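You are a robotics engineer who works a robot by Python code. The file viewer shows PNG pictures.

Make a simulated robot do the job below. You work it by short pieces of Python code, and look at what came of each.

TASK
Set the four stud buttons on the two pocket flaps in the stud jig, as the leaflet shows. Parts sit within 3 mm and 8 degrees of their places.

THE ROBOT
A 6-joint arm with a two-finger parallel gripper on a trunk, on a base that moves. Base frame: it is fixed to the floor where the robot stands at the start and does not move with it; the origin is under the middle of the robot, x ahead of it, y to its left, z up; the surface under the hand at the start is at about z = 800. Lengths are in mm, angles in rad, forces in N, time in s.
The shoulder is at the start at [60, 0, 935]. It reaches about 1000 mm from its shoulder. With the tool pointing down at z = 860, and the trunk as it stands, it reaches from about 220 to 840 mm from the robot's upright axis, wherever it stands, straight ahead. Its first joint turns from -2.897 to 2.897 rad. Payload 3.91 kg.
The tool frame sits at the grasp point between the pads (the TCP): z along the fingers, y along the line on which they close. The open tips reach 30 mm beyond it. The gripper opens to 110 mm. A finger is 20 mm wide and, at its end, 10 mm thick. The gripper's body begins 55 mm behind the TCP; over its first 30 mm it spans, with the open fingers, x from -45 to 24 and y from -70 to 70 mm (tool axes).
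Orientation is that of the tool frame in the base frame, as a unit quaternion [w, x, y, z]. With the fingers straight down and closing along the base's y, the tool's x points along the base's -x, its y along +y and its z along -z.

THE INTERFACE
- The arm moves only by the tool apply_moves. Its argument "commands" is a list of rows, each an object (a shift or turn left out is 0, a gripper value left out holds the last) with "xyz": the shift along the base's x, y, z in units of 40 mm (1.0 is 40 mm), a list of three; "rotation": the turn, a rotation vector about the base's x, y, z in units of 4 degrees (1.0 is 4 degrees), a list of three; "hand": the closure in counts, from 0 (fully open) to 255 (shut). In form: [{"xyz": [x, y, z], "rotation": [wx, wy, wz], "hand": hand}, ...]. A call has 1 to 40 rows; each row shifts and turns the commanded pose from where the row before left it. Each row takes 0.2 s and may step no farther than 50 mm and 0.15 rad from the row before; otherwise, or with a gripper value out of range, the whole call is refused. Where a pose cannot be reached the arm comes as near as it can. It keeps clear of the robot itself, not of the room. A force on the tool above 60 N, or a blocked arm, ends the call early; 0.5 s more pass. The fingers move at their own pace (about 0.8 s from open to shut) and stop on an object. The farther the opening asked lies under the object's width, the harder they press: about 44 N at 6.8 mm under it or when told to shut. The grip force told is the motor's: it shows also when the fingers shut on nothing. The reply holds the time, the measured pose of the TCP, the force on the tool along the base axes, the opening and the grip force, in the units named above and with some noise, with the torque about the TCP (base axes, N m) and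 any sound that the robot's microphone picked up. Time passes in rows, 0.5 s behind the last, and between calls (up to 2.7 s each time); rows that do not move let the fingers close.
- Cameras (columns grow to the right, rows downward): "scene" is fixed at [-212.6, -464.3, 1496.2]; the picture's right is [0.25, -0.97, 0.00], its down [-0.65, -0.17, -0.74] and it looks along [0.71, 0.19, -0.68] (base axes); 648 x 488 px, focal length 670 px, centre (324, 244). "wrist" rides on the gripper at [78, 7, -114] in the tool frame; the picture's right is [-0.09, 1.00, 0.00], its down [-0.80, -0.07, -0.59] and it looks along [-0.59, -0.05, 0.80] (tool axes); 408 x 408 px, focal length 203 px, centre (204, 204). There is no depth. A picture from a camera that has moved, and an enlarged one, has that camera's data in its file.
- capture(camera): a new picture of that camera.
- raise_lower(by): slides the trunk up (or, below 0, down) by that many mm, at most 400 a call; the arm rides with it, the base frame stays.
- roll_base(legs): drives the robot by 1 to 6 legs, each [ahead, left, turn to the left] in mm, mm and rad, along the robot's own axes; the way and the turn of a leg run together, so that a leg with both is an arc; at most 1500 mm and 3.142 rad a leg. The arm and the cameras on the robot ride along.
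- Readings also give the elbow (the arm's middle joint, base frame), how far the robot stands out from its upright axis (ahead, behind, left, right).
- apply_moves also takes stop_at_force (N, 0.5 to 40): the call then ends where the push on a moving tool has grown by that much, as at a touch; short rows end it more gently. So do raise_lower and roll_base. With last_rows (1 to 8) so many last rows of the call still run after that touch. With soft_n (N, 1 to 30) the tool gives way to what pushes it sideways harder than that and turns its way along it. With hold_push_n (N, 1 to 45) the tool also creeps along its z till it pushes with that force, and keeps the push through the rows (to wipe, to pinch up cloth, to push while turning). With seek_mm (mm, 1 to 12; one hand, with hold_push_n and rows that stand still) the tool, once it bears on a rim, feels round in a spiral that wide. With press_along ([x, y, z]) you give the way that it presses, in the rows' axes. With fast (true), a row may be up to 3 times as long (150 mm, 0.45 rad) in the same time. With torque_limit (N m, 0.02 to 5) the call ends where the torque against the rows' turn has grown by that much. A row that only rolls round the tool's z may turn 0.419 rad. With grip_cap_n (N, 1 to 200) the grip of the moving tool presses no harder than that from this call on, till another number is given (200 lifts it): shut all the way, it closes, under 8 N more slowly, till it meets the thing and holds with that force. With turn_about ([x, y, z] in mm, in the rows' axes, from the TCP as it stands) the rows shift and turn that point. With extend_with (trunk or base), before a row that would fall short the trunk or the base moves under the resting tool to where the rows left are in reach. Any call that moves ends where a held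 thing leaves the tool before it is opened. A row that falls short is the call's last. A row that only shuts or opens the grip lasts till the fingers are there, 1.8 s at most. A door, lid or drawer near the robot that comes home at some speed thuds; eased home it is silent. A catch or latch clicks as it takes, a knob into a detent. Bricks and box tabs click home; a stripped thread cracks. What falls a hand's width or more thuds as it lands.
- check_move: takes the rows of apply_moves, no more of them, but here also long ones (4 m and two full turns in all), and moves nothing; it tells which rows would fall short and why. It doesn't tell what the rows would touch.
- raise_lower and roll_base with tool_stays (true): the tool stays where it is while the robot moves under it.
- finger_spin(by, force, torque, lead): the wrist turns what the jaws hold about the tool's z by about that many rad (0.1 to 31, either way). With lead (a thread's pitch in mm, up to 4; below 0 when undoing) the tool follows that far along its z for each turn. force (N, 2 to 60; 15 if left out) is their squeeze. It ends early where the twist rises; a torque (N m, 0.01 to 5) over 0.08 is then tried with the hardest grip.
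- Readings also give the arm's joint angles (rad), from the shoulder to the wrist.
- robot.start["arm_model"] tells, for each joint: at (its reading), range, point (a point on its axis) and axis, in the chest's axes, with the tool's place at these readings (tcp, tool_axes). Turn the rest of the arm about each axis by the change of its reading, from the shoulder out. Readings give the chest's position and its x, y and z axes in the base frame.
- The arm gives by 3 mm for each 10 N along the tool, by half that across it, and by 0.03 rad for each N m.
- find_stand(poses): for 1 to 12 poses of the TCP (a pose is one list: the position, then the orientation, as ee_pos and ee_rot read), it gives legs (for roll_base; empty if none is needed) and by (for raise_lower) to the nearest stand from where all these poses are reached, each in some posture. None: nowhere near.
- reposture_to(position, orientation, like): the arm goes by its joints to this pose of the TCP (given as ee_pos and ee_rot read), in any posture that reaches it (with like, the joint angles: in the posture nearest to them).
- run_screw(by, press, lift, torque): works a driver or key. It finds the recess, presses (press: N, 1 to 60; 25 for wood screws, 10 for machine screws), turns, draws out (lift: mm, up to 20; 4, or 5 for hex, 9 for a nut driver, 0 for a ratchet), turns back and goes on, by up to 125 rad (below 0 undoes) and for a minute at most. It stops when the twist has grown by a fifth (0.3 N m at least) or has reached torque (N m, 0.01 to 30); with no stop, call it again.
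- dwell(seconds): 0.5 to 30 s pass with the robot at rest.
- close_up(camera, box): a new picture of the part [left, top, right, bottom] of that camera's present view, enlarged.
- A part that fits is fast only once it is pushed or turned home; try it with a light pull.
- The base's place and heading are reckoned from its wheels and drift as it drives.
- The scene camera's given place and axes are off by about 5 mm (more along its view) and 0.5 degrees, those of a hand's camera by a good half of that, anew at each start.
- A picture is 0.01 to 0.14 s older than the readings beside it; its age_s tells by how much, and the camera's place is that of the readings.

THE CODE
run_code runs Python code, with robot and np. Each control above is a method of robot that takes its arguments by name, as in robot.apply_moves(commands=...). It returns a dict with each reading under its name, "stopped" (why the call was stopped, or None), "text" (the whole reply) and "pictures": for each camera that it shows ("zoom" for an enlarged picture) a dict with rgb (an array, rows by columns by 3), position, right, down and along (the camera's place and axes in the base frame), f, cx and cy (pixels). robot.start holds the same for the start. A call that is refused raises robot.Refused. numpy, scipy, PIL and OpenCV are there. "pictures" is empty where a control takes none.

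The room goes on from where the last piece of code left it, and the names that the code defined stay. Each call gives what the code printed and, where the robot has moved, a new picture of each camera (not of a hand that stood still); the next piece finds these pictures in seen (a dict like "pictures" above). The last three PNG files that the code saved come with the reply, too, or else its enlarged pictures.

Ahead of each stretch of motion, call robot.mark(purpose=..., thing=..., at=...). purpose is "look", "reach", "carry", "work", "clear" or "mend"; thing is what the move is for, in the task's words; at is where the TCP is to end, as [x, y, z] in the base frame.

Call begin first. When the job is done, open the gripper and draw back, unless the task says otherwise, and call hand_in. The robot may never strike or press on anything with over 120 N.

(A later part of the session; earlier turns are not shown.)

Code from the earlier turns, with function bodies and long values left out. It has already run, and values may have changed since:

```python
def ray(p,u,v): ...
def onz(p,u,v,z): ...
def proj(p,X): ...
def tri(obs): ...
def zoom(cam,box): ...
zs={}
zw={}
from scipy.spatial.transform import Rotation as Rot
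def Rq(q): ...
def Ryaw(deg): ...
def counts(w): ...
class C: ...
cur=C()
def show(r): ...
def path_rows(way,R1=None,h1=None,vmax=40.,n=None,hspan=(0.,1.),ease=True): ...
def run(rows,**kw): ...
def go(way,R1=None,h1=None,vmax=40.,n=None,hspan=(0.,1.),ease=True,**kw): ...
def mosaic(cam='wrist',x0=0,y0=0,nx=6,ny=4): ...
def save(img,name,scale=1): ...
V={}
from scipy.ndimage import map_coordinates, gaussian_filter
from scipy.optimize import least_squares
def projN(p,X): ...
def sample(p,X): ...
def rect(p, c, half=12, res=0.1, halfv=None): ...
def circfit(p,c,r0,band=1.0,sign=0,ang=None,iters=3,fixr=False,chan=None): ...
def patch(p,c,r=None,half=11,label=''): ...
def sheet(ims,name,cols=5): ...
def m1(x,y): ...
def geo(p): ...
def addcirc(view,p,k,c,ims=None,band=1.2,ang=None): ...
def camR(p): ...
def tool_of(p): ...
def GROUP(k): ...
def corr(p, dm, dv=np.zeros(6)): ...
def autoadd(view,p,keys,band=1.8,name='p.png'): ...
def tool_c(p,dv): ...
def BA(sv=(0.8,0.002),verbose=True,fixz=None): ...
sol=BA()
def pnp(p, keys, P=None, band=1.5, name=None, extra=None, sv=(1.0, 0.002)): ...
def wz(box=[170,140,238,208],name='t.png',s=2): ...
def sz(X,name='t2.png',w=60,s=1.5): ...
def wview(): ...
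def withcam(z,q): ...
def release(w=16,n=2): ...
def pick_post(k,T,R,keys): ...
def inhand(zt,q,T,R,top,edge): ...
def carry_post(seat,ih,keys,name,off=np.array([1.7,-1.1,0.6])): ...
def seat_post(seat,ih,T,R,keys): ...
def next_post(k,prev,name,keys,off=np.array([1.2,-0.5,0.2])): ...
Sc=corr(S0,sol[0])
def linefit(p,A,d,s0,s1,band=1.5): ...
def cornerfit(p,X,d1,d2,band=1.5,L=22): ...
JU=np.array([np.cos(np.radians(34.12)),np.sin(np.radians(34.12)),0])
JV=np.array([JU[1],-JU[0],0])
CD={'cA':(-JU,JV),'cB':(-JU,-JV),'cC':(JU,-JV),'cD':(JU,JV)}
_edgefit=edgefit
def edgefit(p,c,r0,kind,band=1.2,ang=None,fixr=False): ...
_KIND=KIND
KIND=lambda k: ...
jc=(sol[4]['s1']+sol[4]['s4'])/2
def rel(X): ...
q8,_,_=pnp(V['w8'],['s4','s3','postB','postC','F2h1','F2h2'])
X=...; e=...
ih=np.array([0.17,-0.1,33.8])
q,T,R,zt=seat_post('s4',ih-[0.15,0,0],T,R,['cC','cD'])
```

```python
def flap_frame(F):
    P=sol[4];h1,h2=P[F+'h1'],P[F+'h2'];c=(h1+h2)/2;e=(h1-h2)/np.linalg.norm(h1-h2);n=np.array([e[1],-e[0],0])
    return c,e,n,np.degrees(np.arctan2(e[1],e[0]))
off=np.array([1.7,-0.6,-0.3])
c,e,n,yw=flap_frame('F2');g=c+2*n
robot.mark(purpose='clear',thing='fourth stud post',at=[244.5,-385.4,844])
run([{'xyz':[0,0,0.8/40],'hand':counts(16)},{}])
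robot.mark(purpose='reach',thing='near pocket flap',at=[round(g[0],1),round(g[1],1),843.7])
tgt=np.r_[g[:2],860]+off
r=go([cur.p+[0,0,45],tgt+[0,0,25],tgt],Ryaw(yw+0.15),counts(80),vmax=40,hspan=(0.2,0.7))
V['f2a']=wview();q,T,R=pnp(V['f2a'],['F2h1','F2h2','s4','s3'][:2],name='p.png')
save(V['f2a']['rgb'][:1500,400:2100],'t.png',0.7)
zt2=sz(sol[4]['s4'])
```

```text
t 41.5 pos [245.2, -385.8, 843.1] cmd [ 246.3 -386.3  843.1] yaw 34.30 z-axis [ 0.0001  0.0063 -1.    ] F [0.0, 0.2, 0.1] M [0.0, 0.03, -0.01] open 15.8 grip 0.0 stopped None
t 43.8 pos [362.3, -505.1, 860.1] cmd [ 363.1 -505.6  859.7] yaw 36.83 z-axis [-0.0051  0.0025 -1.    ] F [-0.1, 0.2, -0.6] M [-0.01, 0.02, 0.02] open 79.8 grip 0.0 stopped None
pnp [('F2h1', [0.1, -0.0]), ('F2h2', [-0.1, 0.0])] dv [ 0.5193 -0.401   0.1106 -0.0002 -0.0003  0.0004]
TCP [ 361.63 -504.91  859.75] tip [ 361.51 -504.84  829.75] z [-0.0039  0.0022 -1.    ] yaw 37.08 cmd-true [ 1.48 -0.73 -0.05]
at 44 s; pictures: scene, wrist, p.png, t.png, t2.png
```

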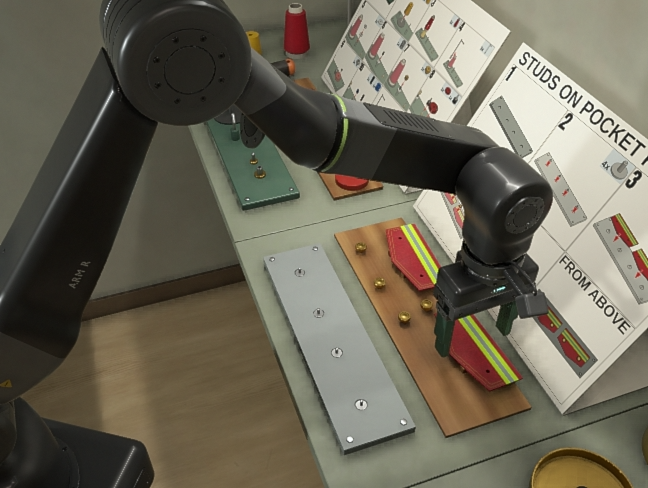

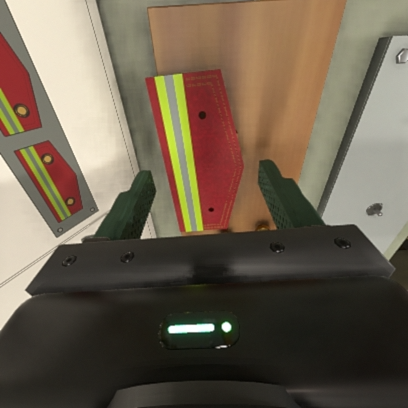

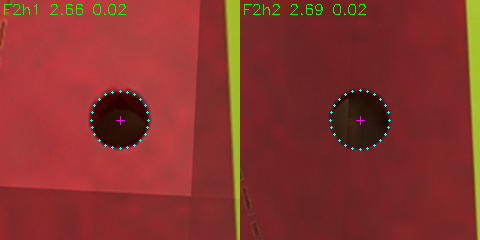

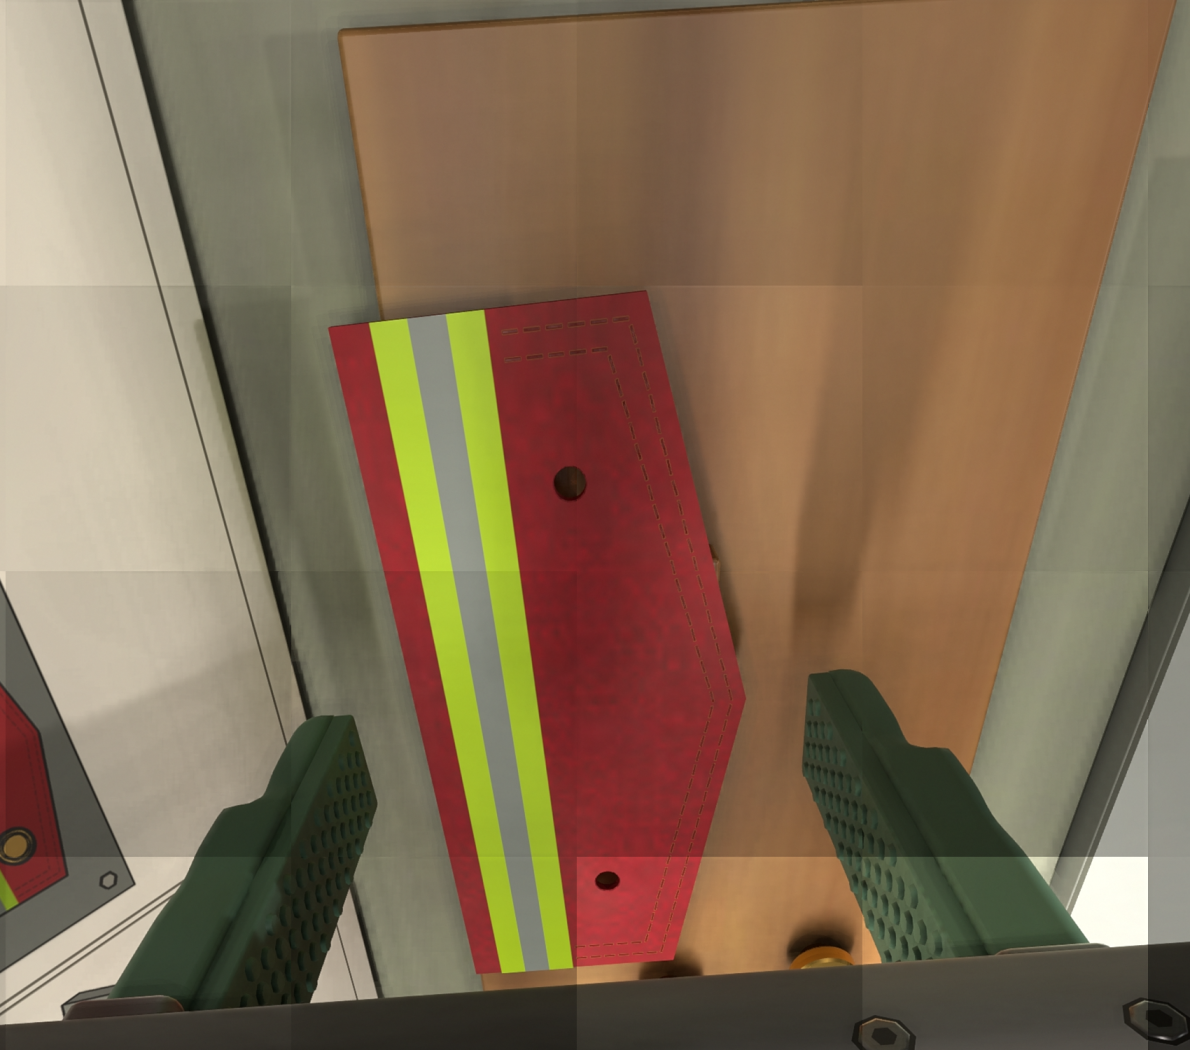

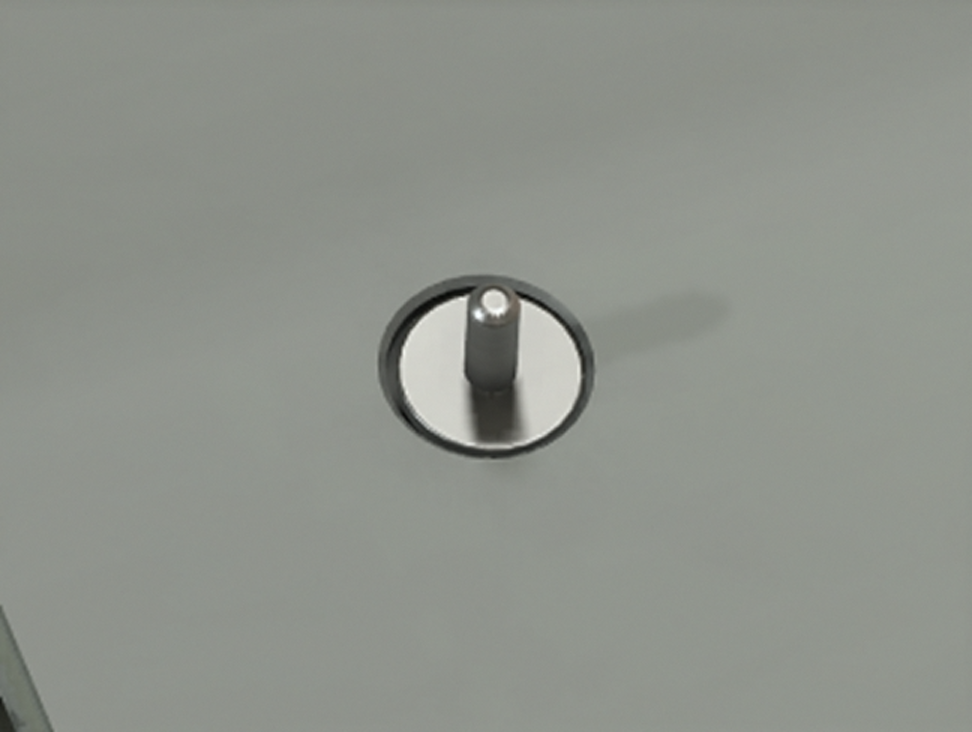

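```python
ims=[];PIN={}
for k in ['s1','s2','s3','s4']:
    u,v=projN(Sc,sol[4][k]);z=corr(zoom('scene',[u-54,v-40.5,u+54,v+40.5]),sol[0])
    cs,rs,es=edgefit(z,sol[4][k],8.1,'seat',0.7)
    # pin top: small bright disc
    top=sol[4][k]+[0,0,8.2]
    im=rect(z,top,2.0,0.05).astype(float).mean(2);im=gaussian_filter(im,2)
    ims.append(patch(z,cs,rs,label=k));ims.append(patch(z,top,[1.0,2.0],half=5,label=k+' top'))
    print(k,(cs-sol[4][k]).round(2),rs)
sheet(ims,'p.png',4)
tip=T+30*R[:,2];d=np.r_[g[:2],813.6]-tip;print(d)
r=run(path_rows([cur.p+d],None,counts(70),n=4)+[{'hand':255}],grip_cap_n=18)
V['f2b']=wview();q,T,R=pnp(V['f2b'],['F2h1','F2h2','cC'])
save(V['f2b']['rgb'][:1500,400:2100],'t.png',0.7)
zt2=sz(c,w=108)
```

```text
s1 [-0.04 -0.    0.  ] 8.17169085071443
s2 [0.   0.01 0.  ] 8.14064608538647
s3 [-0.01  0.01  0.  ] 8.14477267605646
s4 [ 0.01 -0.    0.  ] 8.135546982912993
[ -0.09942674  -0.19343878 -16.14690533]
t 45.8 pos [362.4, -505.7, 842.9] cmd [ 363.  -505.8  843.6] yaw 36.83 z-axis [-0.0038  0.0051 -1.    ] F [-0.4, 0.8, 0.3] M [0.02, -0.01, 0.0] open 62.9 grip 15.6 stopped None
pnp [('F2h1', [2.6, -0.1]), ('F2h2', [-1.7, -0.6]), ('cC', [0.2, 0.5])] dv [ 1.2546  0.6856 -0.842   0.0024  0.0008 -0.0051]
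TCP [ 362.64 -504.66  842.99] tip [ 362.53 -504.39  812.99] z [-0.0037  0.009  -1.    ] yaw 36.73 cmd-true [ 0.38 -1.17  0.57]
at 46 s; pictures: scene, wrist, p.png, t.png, t2.png
```

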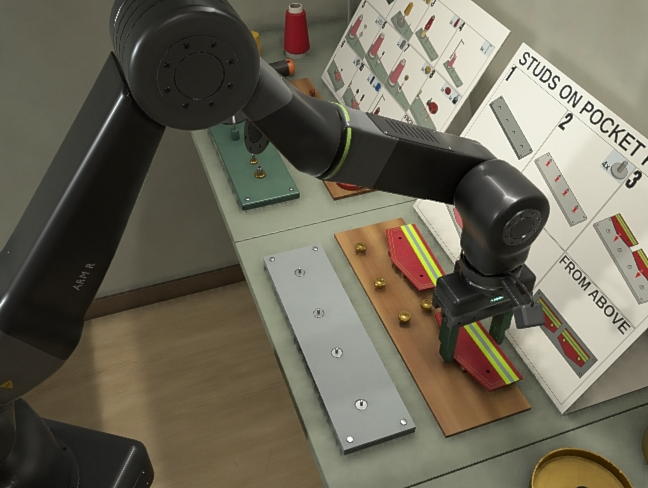

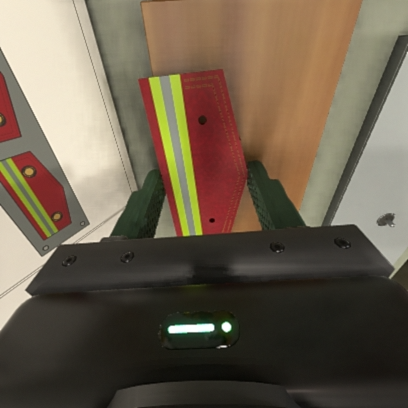

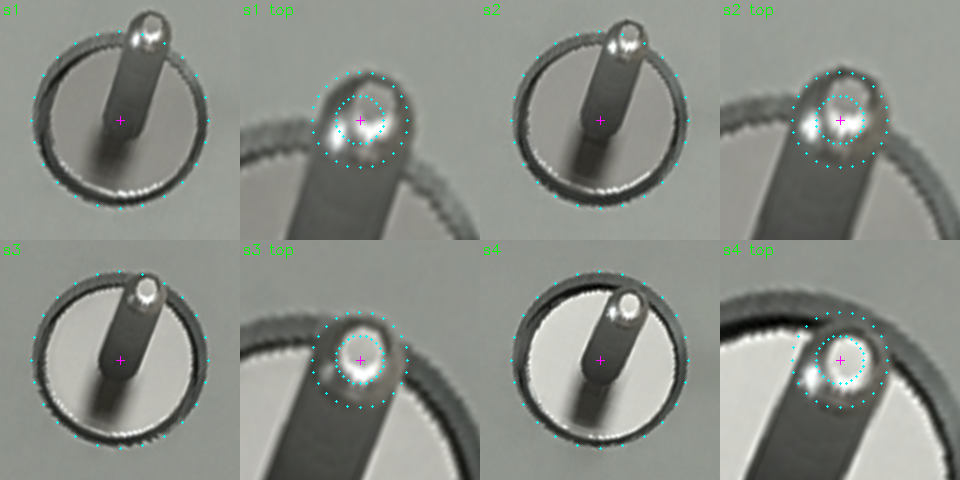

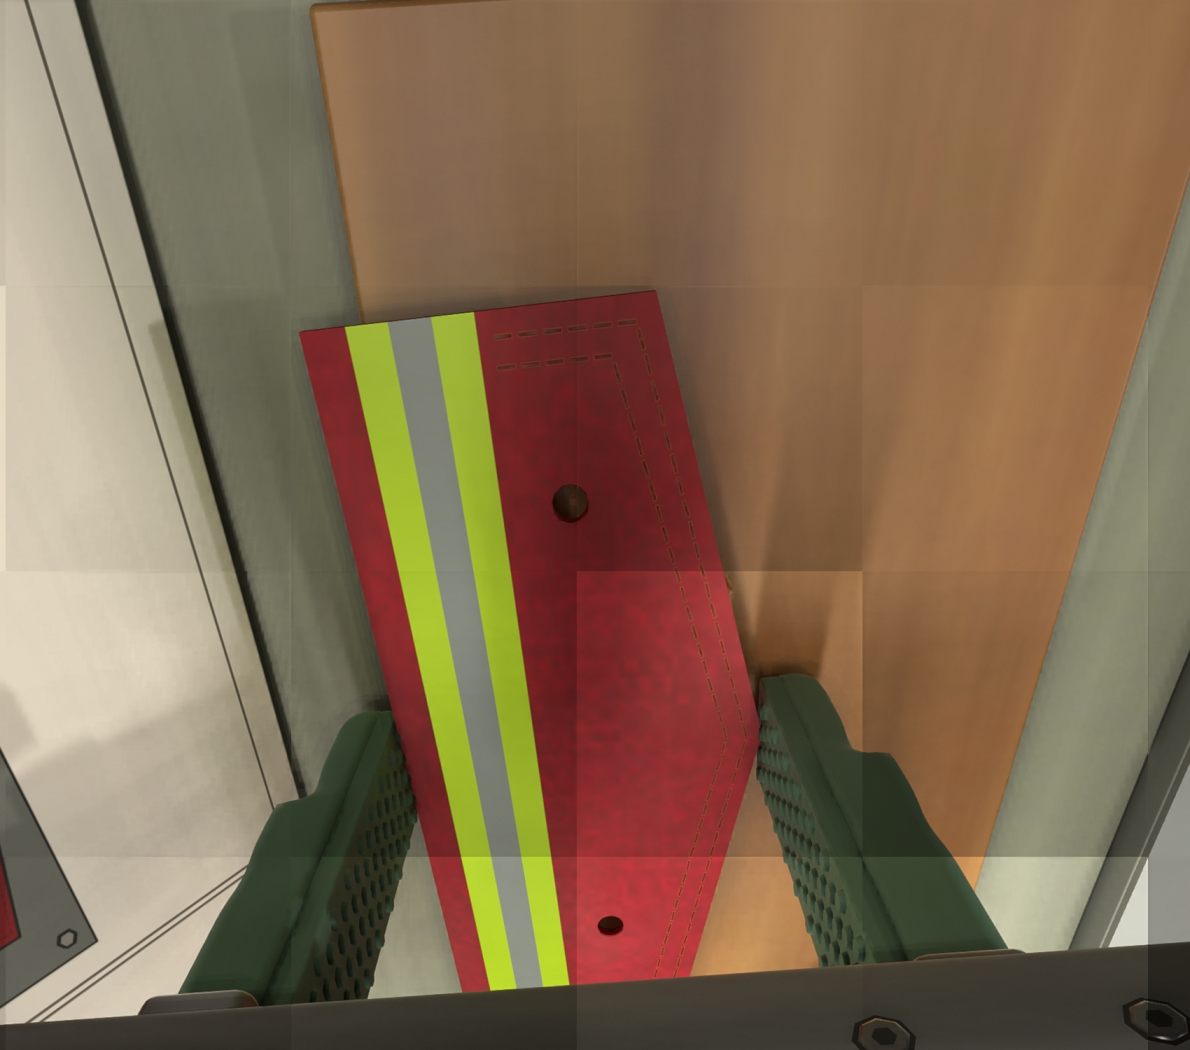

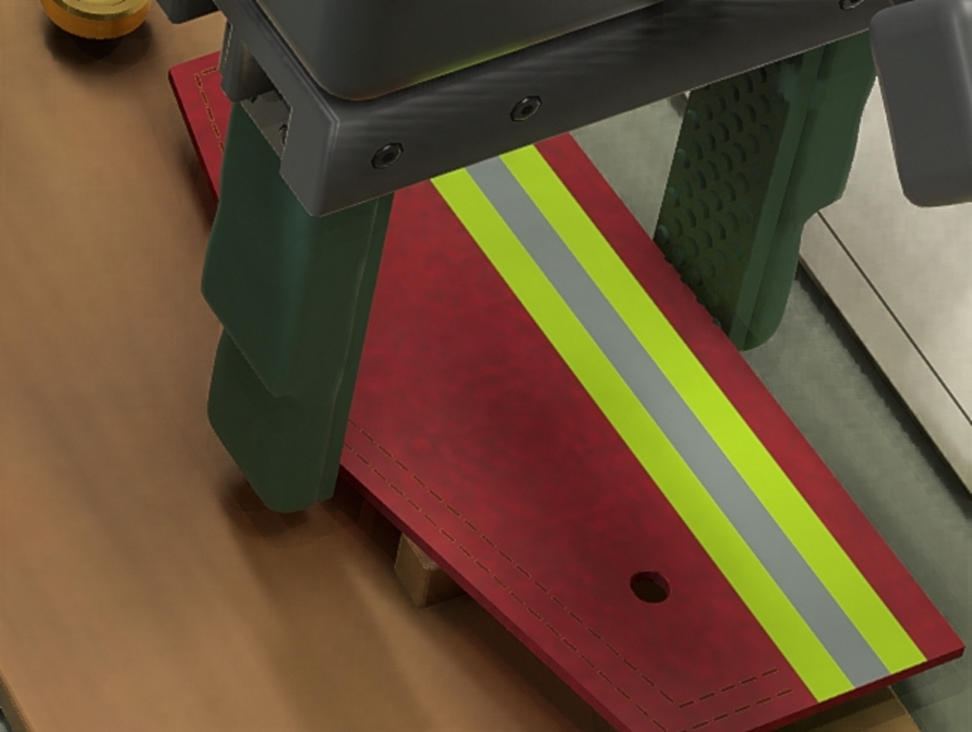

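```python
PIN={'s1':sol[4]['s1']+0.3*JU+0.27*JV,'s2':sol[4]['s2']+0.3*JU+0.12*JV,'s3':sol[4]['s3']+0.07*JU-0.07*JV,'s4':sol[4]['s4']-0.25*JU+0.13*JV}
FM={'h1':(41.95,0),'h2':(-41.95,0),'c':(-67.45,33.9),'d':(-67.45,-14.0)}
def flap_in_hand(p,x0,ims=None):
    # pose of the flap's top face in the tool frame: x0 = [x,y,z, rx,ry,rz]; flap e = -tool x, n = -tool y
    q=corr(p,sol[1]);T,R=tool_of(p);x=np.array(x0,float)
    def W(x,a,b): return T+R@(x[:3]+Rot.from_rotvec(x[3:]).apply([-a,-b,0]))
    for it in range(2):
        e=W(x,1,0)-W(x,0,0);n=W(x,0,1)-W(x,0,0);e[2]=0;n[2]=0
        ob=[]
        for k in FM:
            X=W(x,*FM[k])
            if k[0]=='h': cc,r,er=edgefit(q,X,2.66,'hole',1.5)
            else:
                d2=-n if k=='c' else n
                d1=e if k=='c' else (67.45*e-16*n)/np.hypot(67.45,16)
                cc,er=cornerfit(q,X,d1,d2,L=18 if k=='d' else 7+0*r);r=.5
            if ims is not None and it==1: ims.append(patch(q,cc,r,half=6,label='%s %.2f %.2f'%(k,r,er)))
            ob.append((k,projN(q,cc)))
        f=lambda y:np.r_[np.concatenate([(projN(q,W(y,*FM[k]))-uv)/(0.4 if k[0]=='h' else 1.0) for k,uv in ob]),(y[2]-x0[2])/1.5,y[3]/0.01,y[4]/0.05]
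        s=least_squares(f,x,x_scale='jac');x=s.x
    H={k:R.T@(W(x,*FM[k])-T) for k in ['h1','h2']}
    print('flap pose',x.round(4),'res',s.fun.round(1),{k:v.round(2) for k,v in H.items()})
    return x,H
ims=[]
xa,_=flap_in_hand(V['f2a'],[0,2,41.7,0,0,0],ims)
xf,H=flap_in_hand(V['f2b'],[0,2,25.4,0,0,0],ims)
sheet(ims,'p.png',4)
```

```text
flap pose [ 0.3     1.852  41.3621 -0.0001  0.0018 -0.0007] res [-0.   0.  -0.6 -0.2  0.2  0.8  1.1 -0.3 -0.2 -0.   0. ] {'h1': array([-41.65,   1.88,  41.44]), 'h2': array([42.25,  1.82, 41.29])}
flap pose [ 1.1467  2.0687 25.1535  0.0068  0.0015 -0.0011] res [ 0.2 -0.  -1.1  0.1  0.7  0.3  1.4 -0.6 -0.2  0.7  0. ] {'h1': array([-40.8 ,   2.11,  25.21]), 'h2': array([43.1 ,  2.02, 25.09])}
at 46 s; pictures: p.png
```

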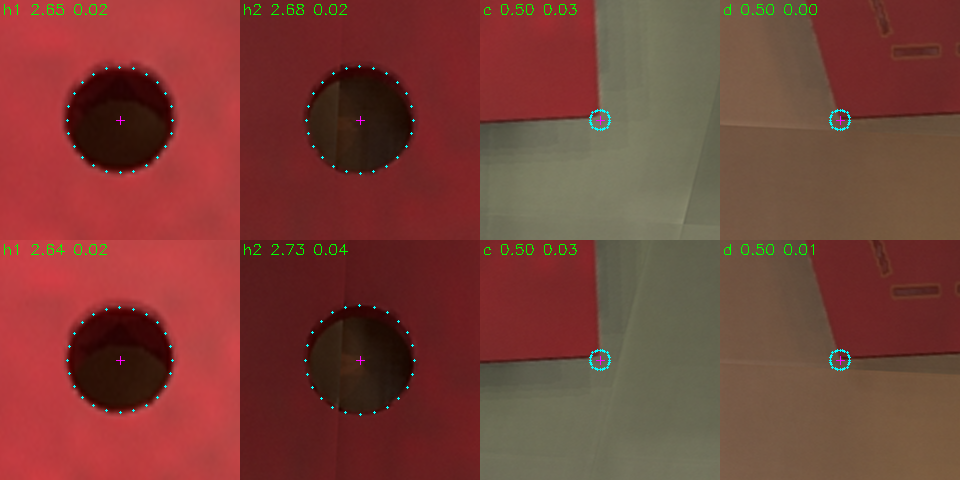

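```python
def flap_target(H,a,b,zbot):
    # TCP place and yaw that put the holes over pins a (far), b (near), flap's underside at zbot
    e=PIN[a]-PIN[b];hv=H['h1']-H['h2']
    yaw=np.degrees(np.arctan2(e[1],e[0])-np.arctan2(hv[1],-hv[0]))
    hm=(H['h1']+H['h2'])/2;X=(PIN[a]+PIN[b])/2-Ryaw(yaw)@hm;X[2]=zbot+2.3+hm[2]
    return X,yaw
X,yaw=flap_target(H,'s3','s4',824.5);print(X,yaw)
robot.mark(purpose='carry',thing='near pocket flap',at=[round(X[0],1),round(X[1],1),842.5])
tgt=X+np.array([1.7,-0.7,-0.2])
r=go([cur.p+[0,0,32],tgt+[0,0,20],tgt],Ryaw(yaw+0.15),vmax=32)
V['f2c']=wview();q,T,R=pnp(V['f2c'],['cC','cD'],name='p.png')
xf,H=flap_in_hand(V['f2c'],xf)
def flap_err(H,T,R,a,b):
    out=[]
    for h,s in [('h1',a),('h2',b)]:
        Xh=T+R@H[h];d=PIN[s]-Xh;print(h,'top z %.2f'%Xh[2],'pin - hole: u %.2f v %.2f'%(d@JU,d@JV));out.append(d)
    d=(out[0]+out[1])/2;d[2]=0
    dyaw=-((out[0]-out[1])@JV)/83.9
    print('shift',d.round(2),'dyaw deg %.2f'%np.degrees(dyaw))
    return d,dyaw
d,dyaw=flap_err(H,T,R,'s3','s4')
save(V['f2c']['rgb'][:1500,400:2100],'t.png',0.7)
zt2=sz((PIN['s3']+PIN['s4'])/2,w=120)
```

```text
[ 281.01114535 -362.93650538  851.95348912] 34.185219839202915
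t 48.3 pos [281.9, -362.2, 850.0] cmd [ 282.7 -363.6  851.8] yaw 34.30 z-axis [-0.0024  0.0076 -1.    ] F [-0.9, 0.2, 0.3] M [0.0, -0.04, -0.05] open 62.9 grip 16.0 stopped None
pnp [('cC', [-0.0, 0.0]), ('cD', [0.0, -0.0])] dv [ 0.0894 -0.8295  0.4915 -0.0005 -0.      0.0005]
TCP [ 281.28 -362.26  851.88] tip [ 281.26 -362.01  821.88] z [-0.0005  0.0083 -1.    ] yaw 34.34 cmd-true [ 1.43 -1.38 -0.12]
flap pose [ 1.1245  2.0563 25.2949  0.0087 -0.001  -0.0014] res [ 0.3 -0.1 -0.8  0.5  0.8 -0.5  0.5 -0.6  0.1  0.9 -0. ] {'h1': array([-40.83,   2.11,  25.25]), 'h2': array([43.07,  2.  , 25.34])}
h1 top z 826.81 pin - hole: u -0.56 v 0.71
h2 top z 826.37 pin - hole: u -0.90 v 0.45
shift [-0.28 -0.89  0.  ] dyaw deg -0.17
at 48 s; pictures: scene, wrist, p.png, t.png, t2.png
```

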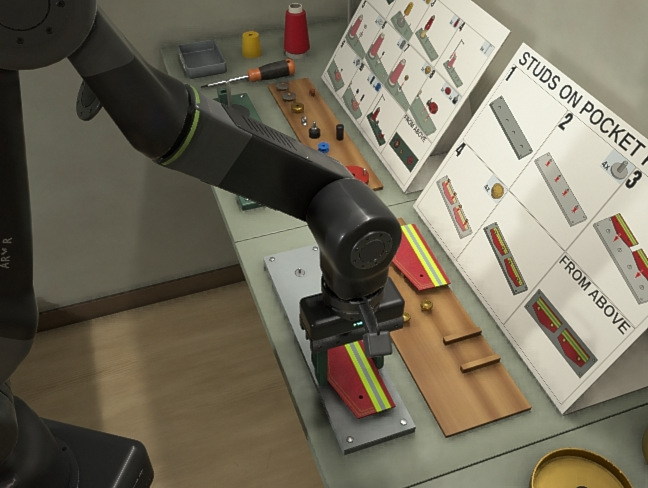

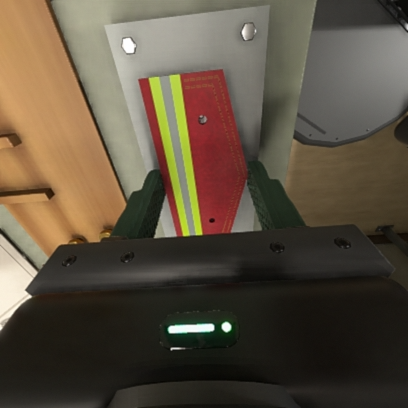

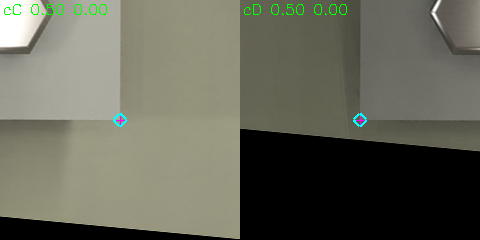

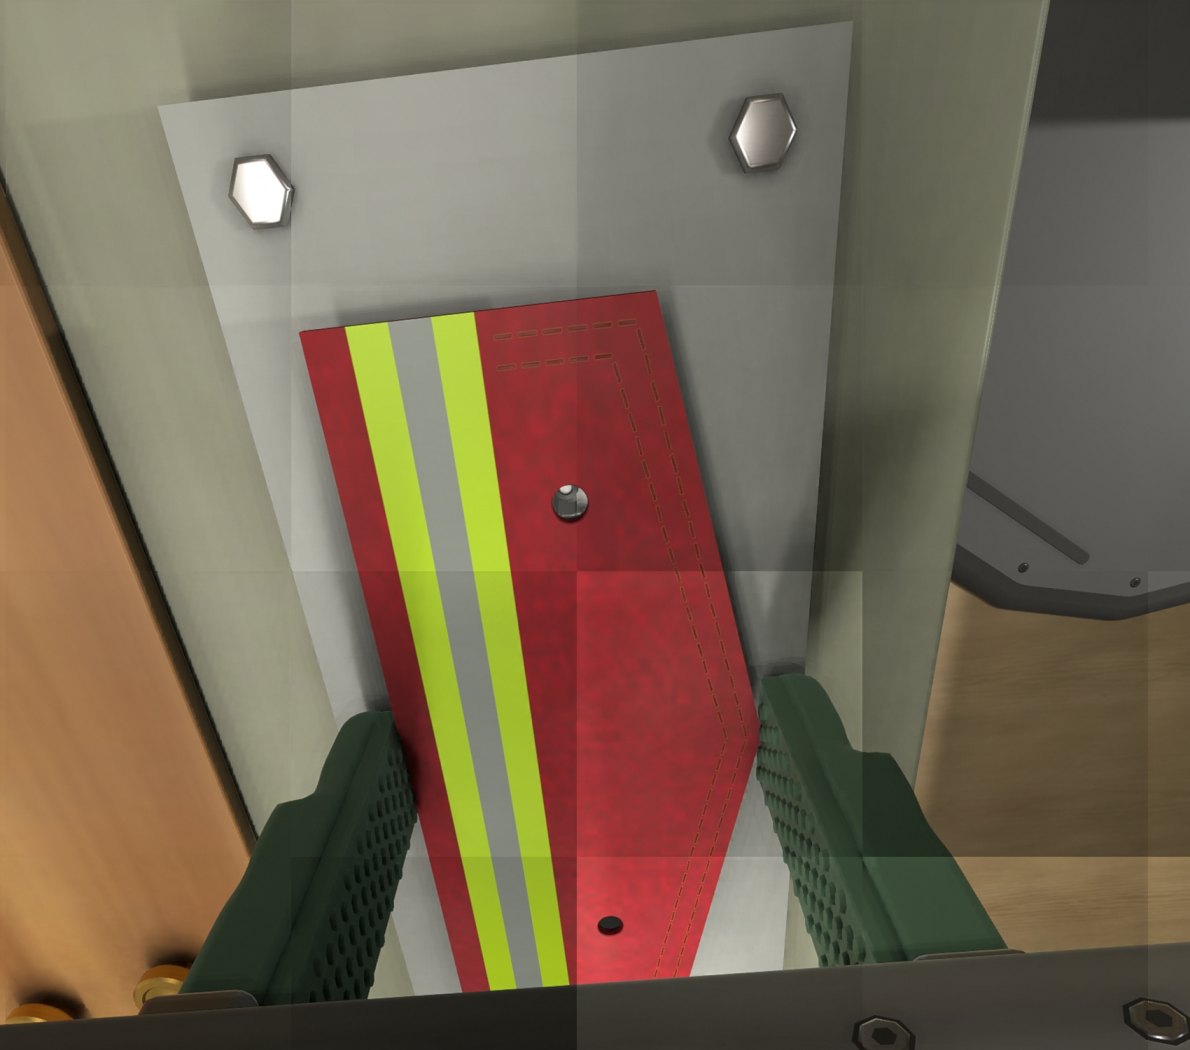

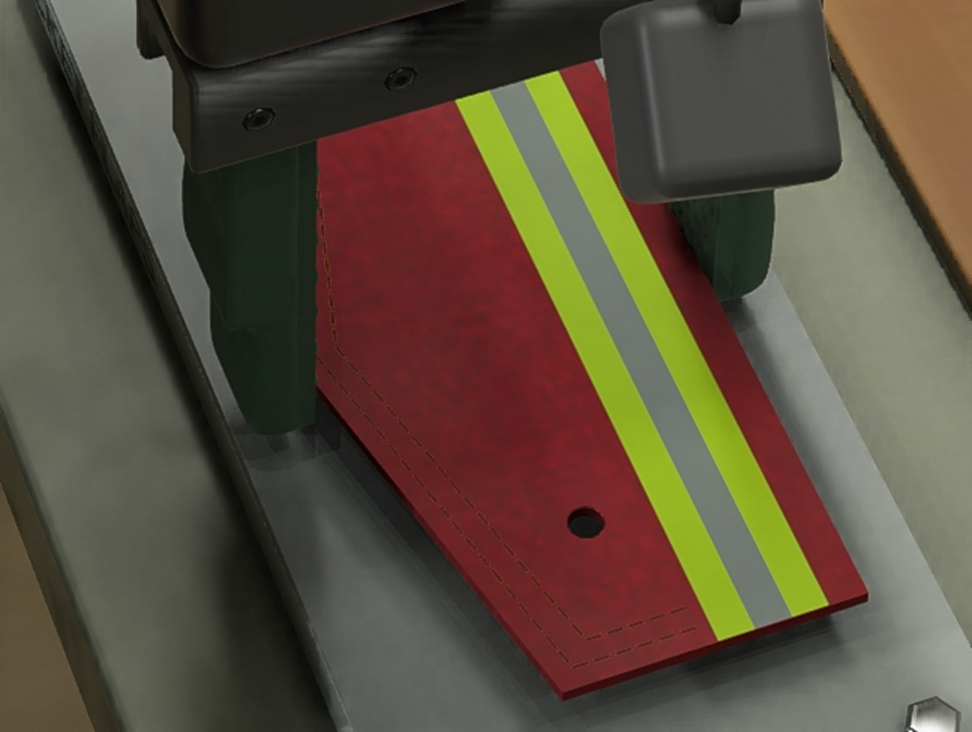

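```python
def lower_flap(d,dyaw,T):
    dz=842.7-T[2]
    fz=[.12,.15,.2,.22,.2,.11];fx=[.6,.4,0,0,0,0]
    rows=[{'xyz':[d[0]*a/40,d[1]*a/40,dz*b/40],'rotation':[0,0,dyaw*a/np.radians(4)]} for a,b in zip(fx,fz)]
    return run(rows,stop_at_force=4)
r=lower_flap(d,dyaw,T)
V['f2d']=wview();q,T,R=pnp(V['f2d'],['cC','cD'])
save(V['f2d']['rgb'][:1500,400:2100],'t.png',0.7)
ims=[patch(q,T+R@H[k],2.66,half=6,label=k) for k in ['h1','h2']];sheet(ims,'p.png',2)
zt2=sz((PIN['s3']+PIN['s4'])/2,w=120)
```

```text
t 49.8 pos [281.6, -363.8, 842.7] cmd [ 282.4 -364.5  842.6] yaw 34.33 z-axis [-0.0005  0.0082 -1.    ] F [0.2, -0.2, 0.3] M [0.0, 0.0, 0.04] open 62.9 grip 15.9 stopped None
pnp [('cC', [-0.0, -0.1]), ('cD', [0.0, 0.1])] dv [ 0.0404  0.05    1.4268 -0.0002 -0.0001 -0.0016]
TCP [ 281.03 -363.66  843.65] tip [ 281.04 -363.35  813.65] z [ 0.0004  0.0101 -0.9999] yaw 34.36 cmd-true [ 1.41 -0.87 -1.07]
at 50 s; pictures: scene, wrist, t.png, p.png, t2.png
```

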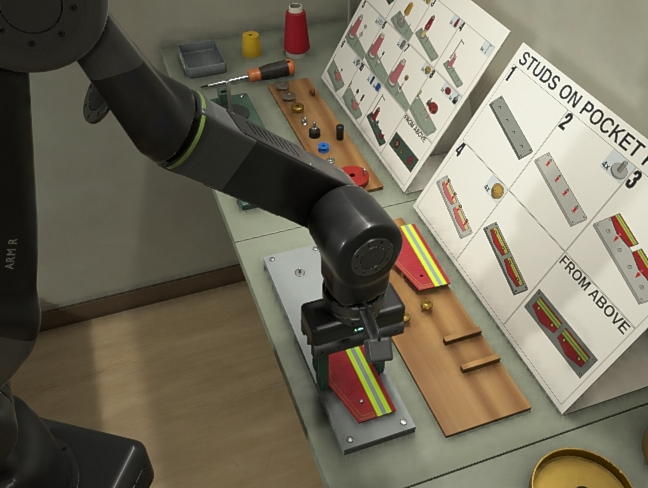

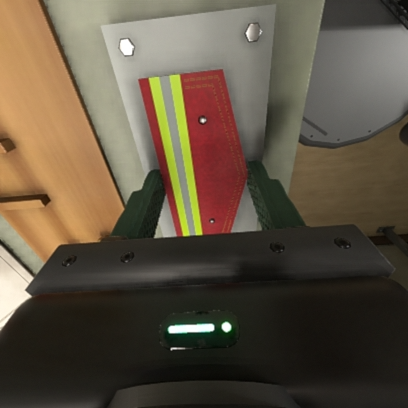

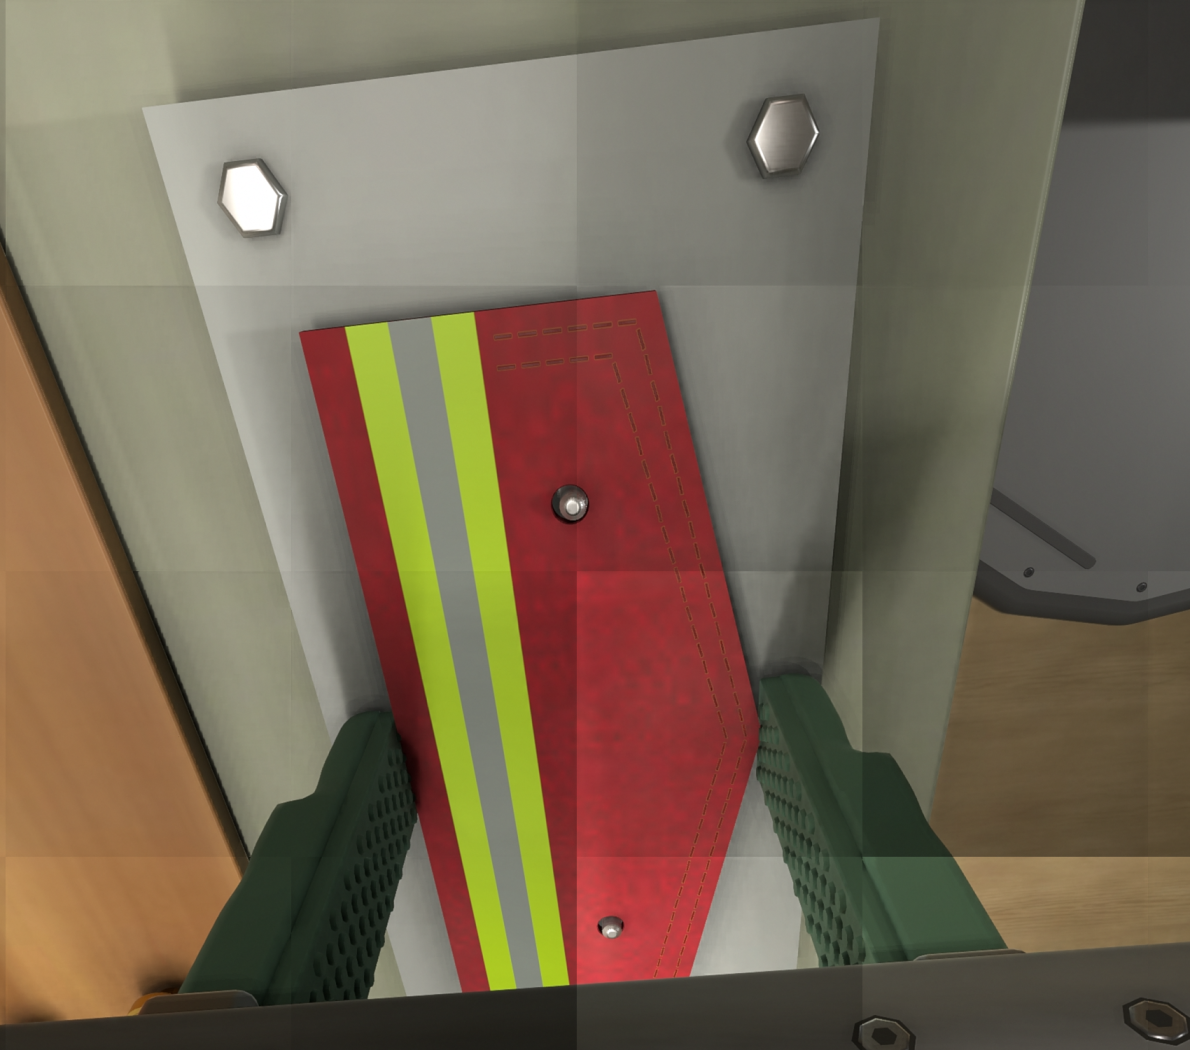

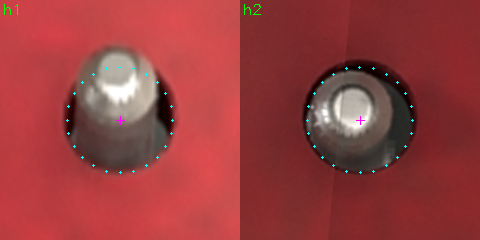

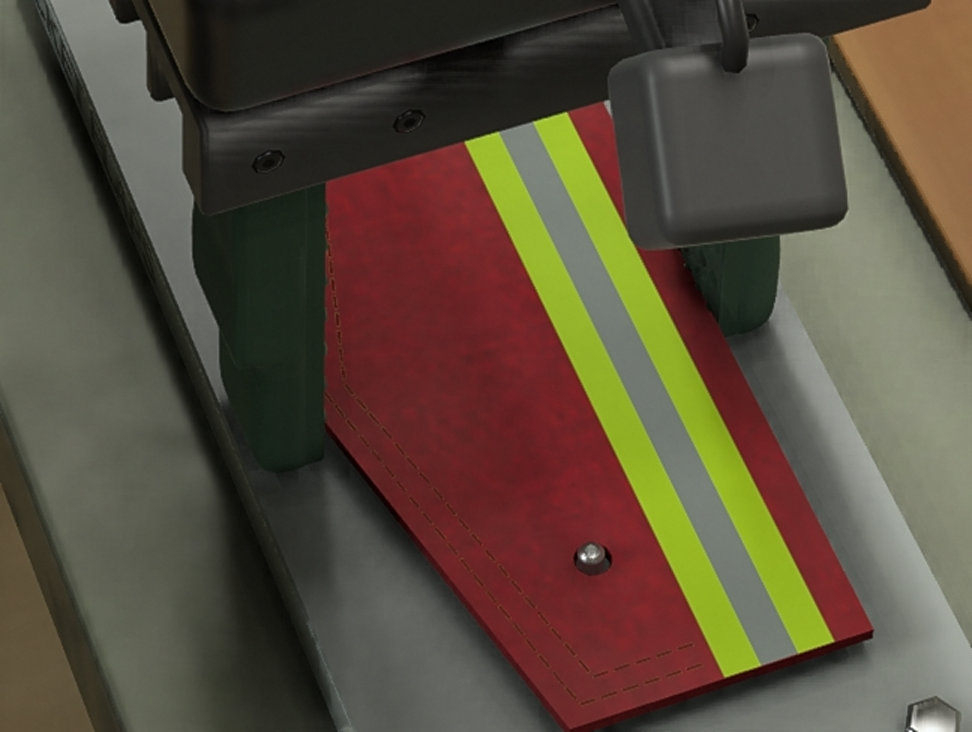

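```python
run([{'xyz':[0,0,-1.2/40]}]+[{'hand':counts(78)},{}])
robot.mark(purpose='clear',thing='near pocket flap',at=[281,-363.5,870])
c,e,n,yw=flap_frame('F1');g=c+2*n
robot.mark(purpose='reach',thing='far pocket flap',at=[round(g[0],1),round(g[1],1),844.2])
tgt=np.r_[g[:2],860]+np.array([1.5,-1.0,-0.2])
r=go([cur.p+[0,0,50],tgt+[0,0,25],tgt],Ryaw(yw+0.15),counts(80),vmax=42)
V['f1a']=wview();q,T,R=pnp(V['f1a'],['F1h1','F1h2','capB','capA'],name='p.png')
save(V['f1a']['rgb'][:1500,400:2100],'t.png',0.7)
zt2=sz((PIN['s3']+PIN['s4'])/2,w=130)
```

```text
t 51.1 pos [281.4, -363.5, 842.4] cmd [ 282.4 -364.5  841.4] yaw 34.08 z-axis [ 0.0027  0.005  -1.    ] F [-0.1, 2.2, 3.8] M [-0.08, -0.08, -0.01] open 77.9 grip 0.1 stopped None
   > mean force: [0.13, 2.04, 3.05]
t 54.3 pos [509.0, -403.9, 861.0] cmd [ 512.  -405.   859.8] yaw 31.58 z-axis [-0.0041  0.0072 -1.    ] F [-0.2, 0.2, 0.4] M [-0.01, 0.0, 0.02] open 79.0 grip 0.1 stopped None
pnp [('F1h1', [-0.3, -0.3]), ('F1h2', [-0.0, 0.4]), ('capB', [1.9, -0.9])] dv [ 0.7009  0.2355 -0.2946 -0.0004  0.0014 -0.0007]
TCP [ 510.2  -403.63  860.23] tip [ 510.02 -403.42  830.23] z [-0.0059  0.0068 -1.    ] yaw 31.64 cmd-true [ 1.8  -1.41 -0.43]
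at 54 s; pictures: scene, wrist, p.png, t.png, t2.png
```

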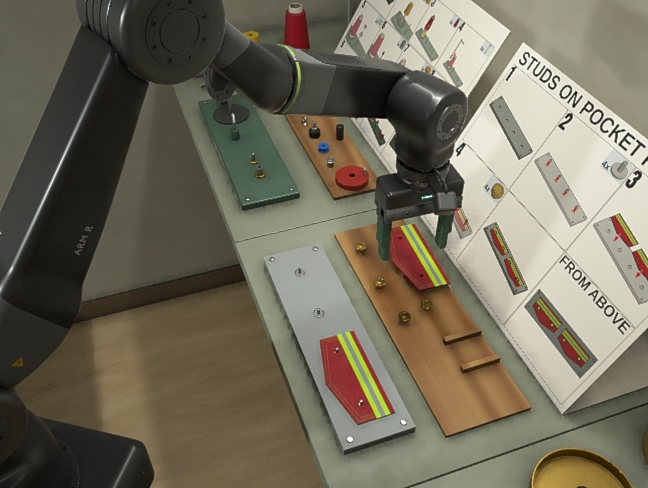

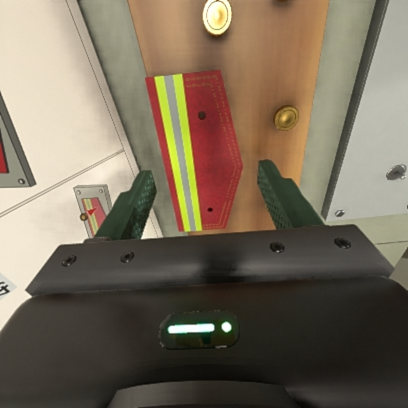

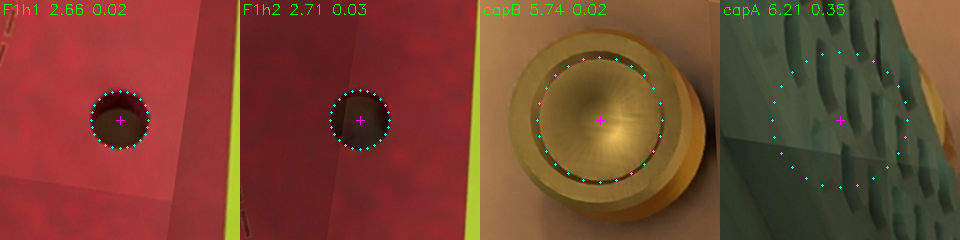

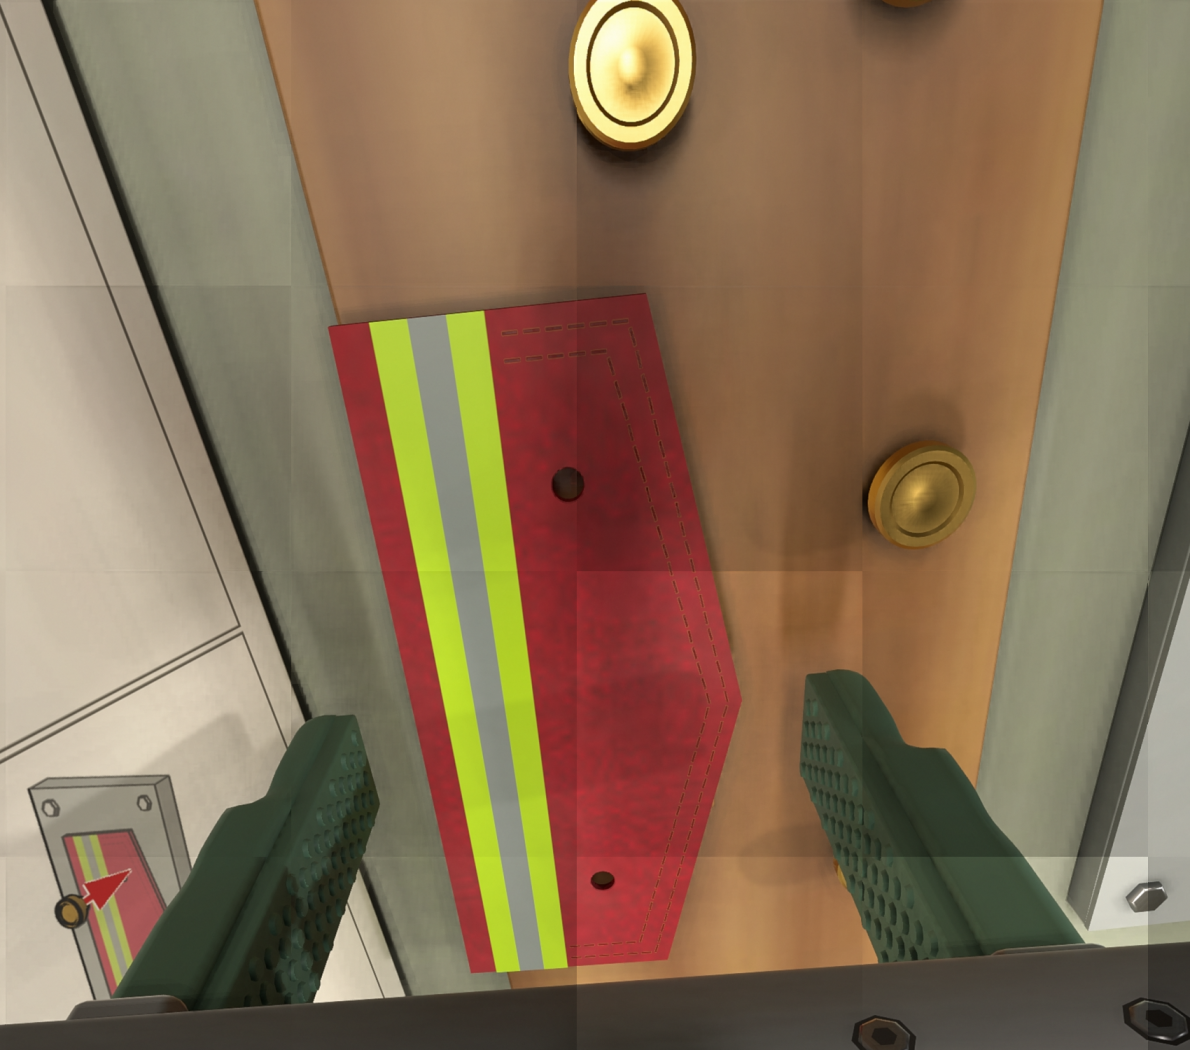

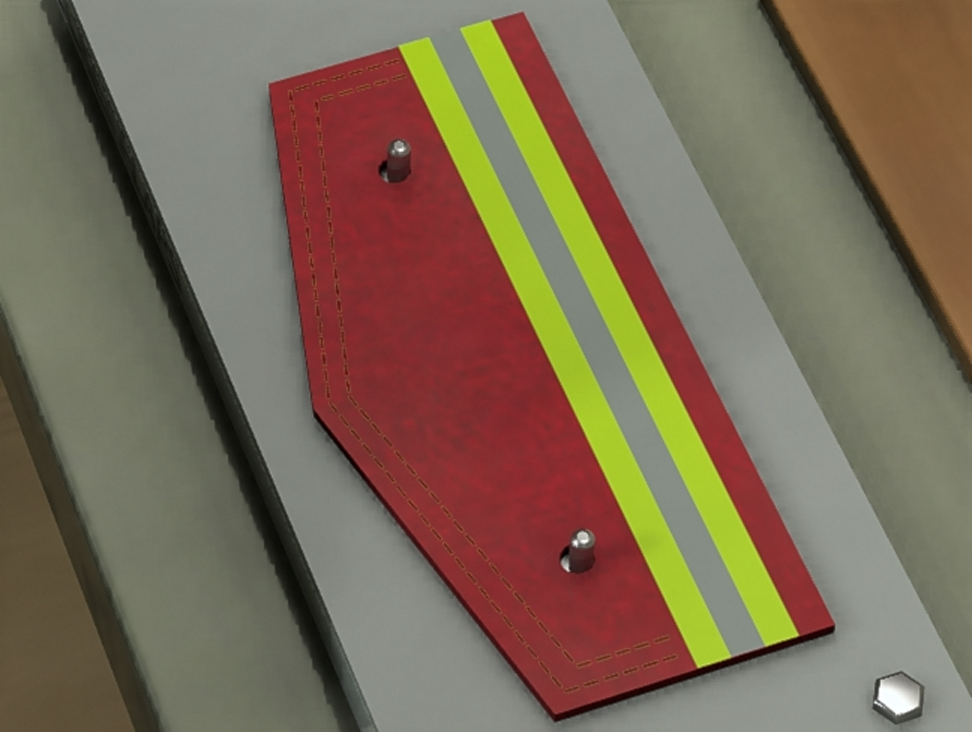

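```python
tip=T+30*R[:,2];d=np.r_[g[:2],814.0]-tip;print(d)
r=run(path_rows([cur.p+d],Rot.from_euler('z',-0.45,degrees=True).as_matrix()@cur.R,counts(70),n=4)+[{'hand':255}],grip_cap_n=18)
V['f1b']=wview();q,T,R=pnp(V['f1b'],['capB','capD','F1h1','F1h2'])
ims=[];xf,H=flap_in_hand(V['f1b'],[0,2,26,0,0,0],ims);sheet(ims,'p.png',4)
save(V['f1b']['rgb'][:1500,400:2100],'t.png',0.7)
```

```text
[  0.48037172  -0.61697356 -16.23369775]
t 56.2 pos [511.7, -404.3, 843.8] cmd [ 512.5 -405.7  843.6] yaw 30.60 z-axis [ 0.0003  0.0063 -1.    ] F [0.2, 0.5, -1.0] M [0.03, 0.01, 0.02] open 63.0 grip 16.9 stopped None
pnp [('capB', [2.9, -1.0]), ('capD', [7.1, -0.3]), ('F1h1', [0.1, -0.6]), ('F1h2', [-2.7, 0.8])] dv [ 0.0119 -0.4648  1.555  -0.0012  0.0062  0.0002]
TCP [ 510.46 -404.18  844.46] tip [ 510.29 -403.99  814.46] z [-0.0058  0.0064 -1.    ] yaw 30.74 cmd-true [ 2.02 -1.47 -0.9 ]
flap pose [ 0.3923  2.0408 25.3069 -0.0028  0.0101 -0.0031] res [-0.2  0.  -0.4 -0.3  0.2  1.2  1.1 -0.6 -0.5 -0.3  0.2] {'h1': array([-41.56,   2.17,  25.73]), 'h2': array([42.34,  1.91, 24.88])}
at 56 s; pictures: scene, wrist, p.png, t.png
```

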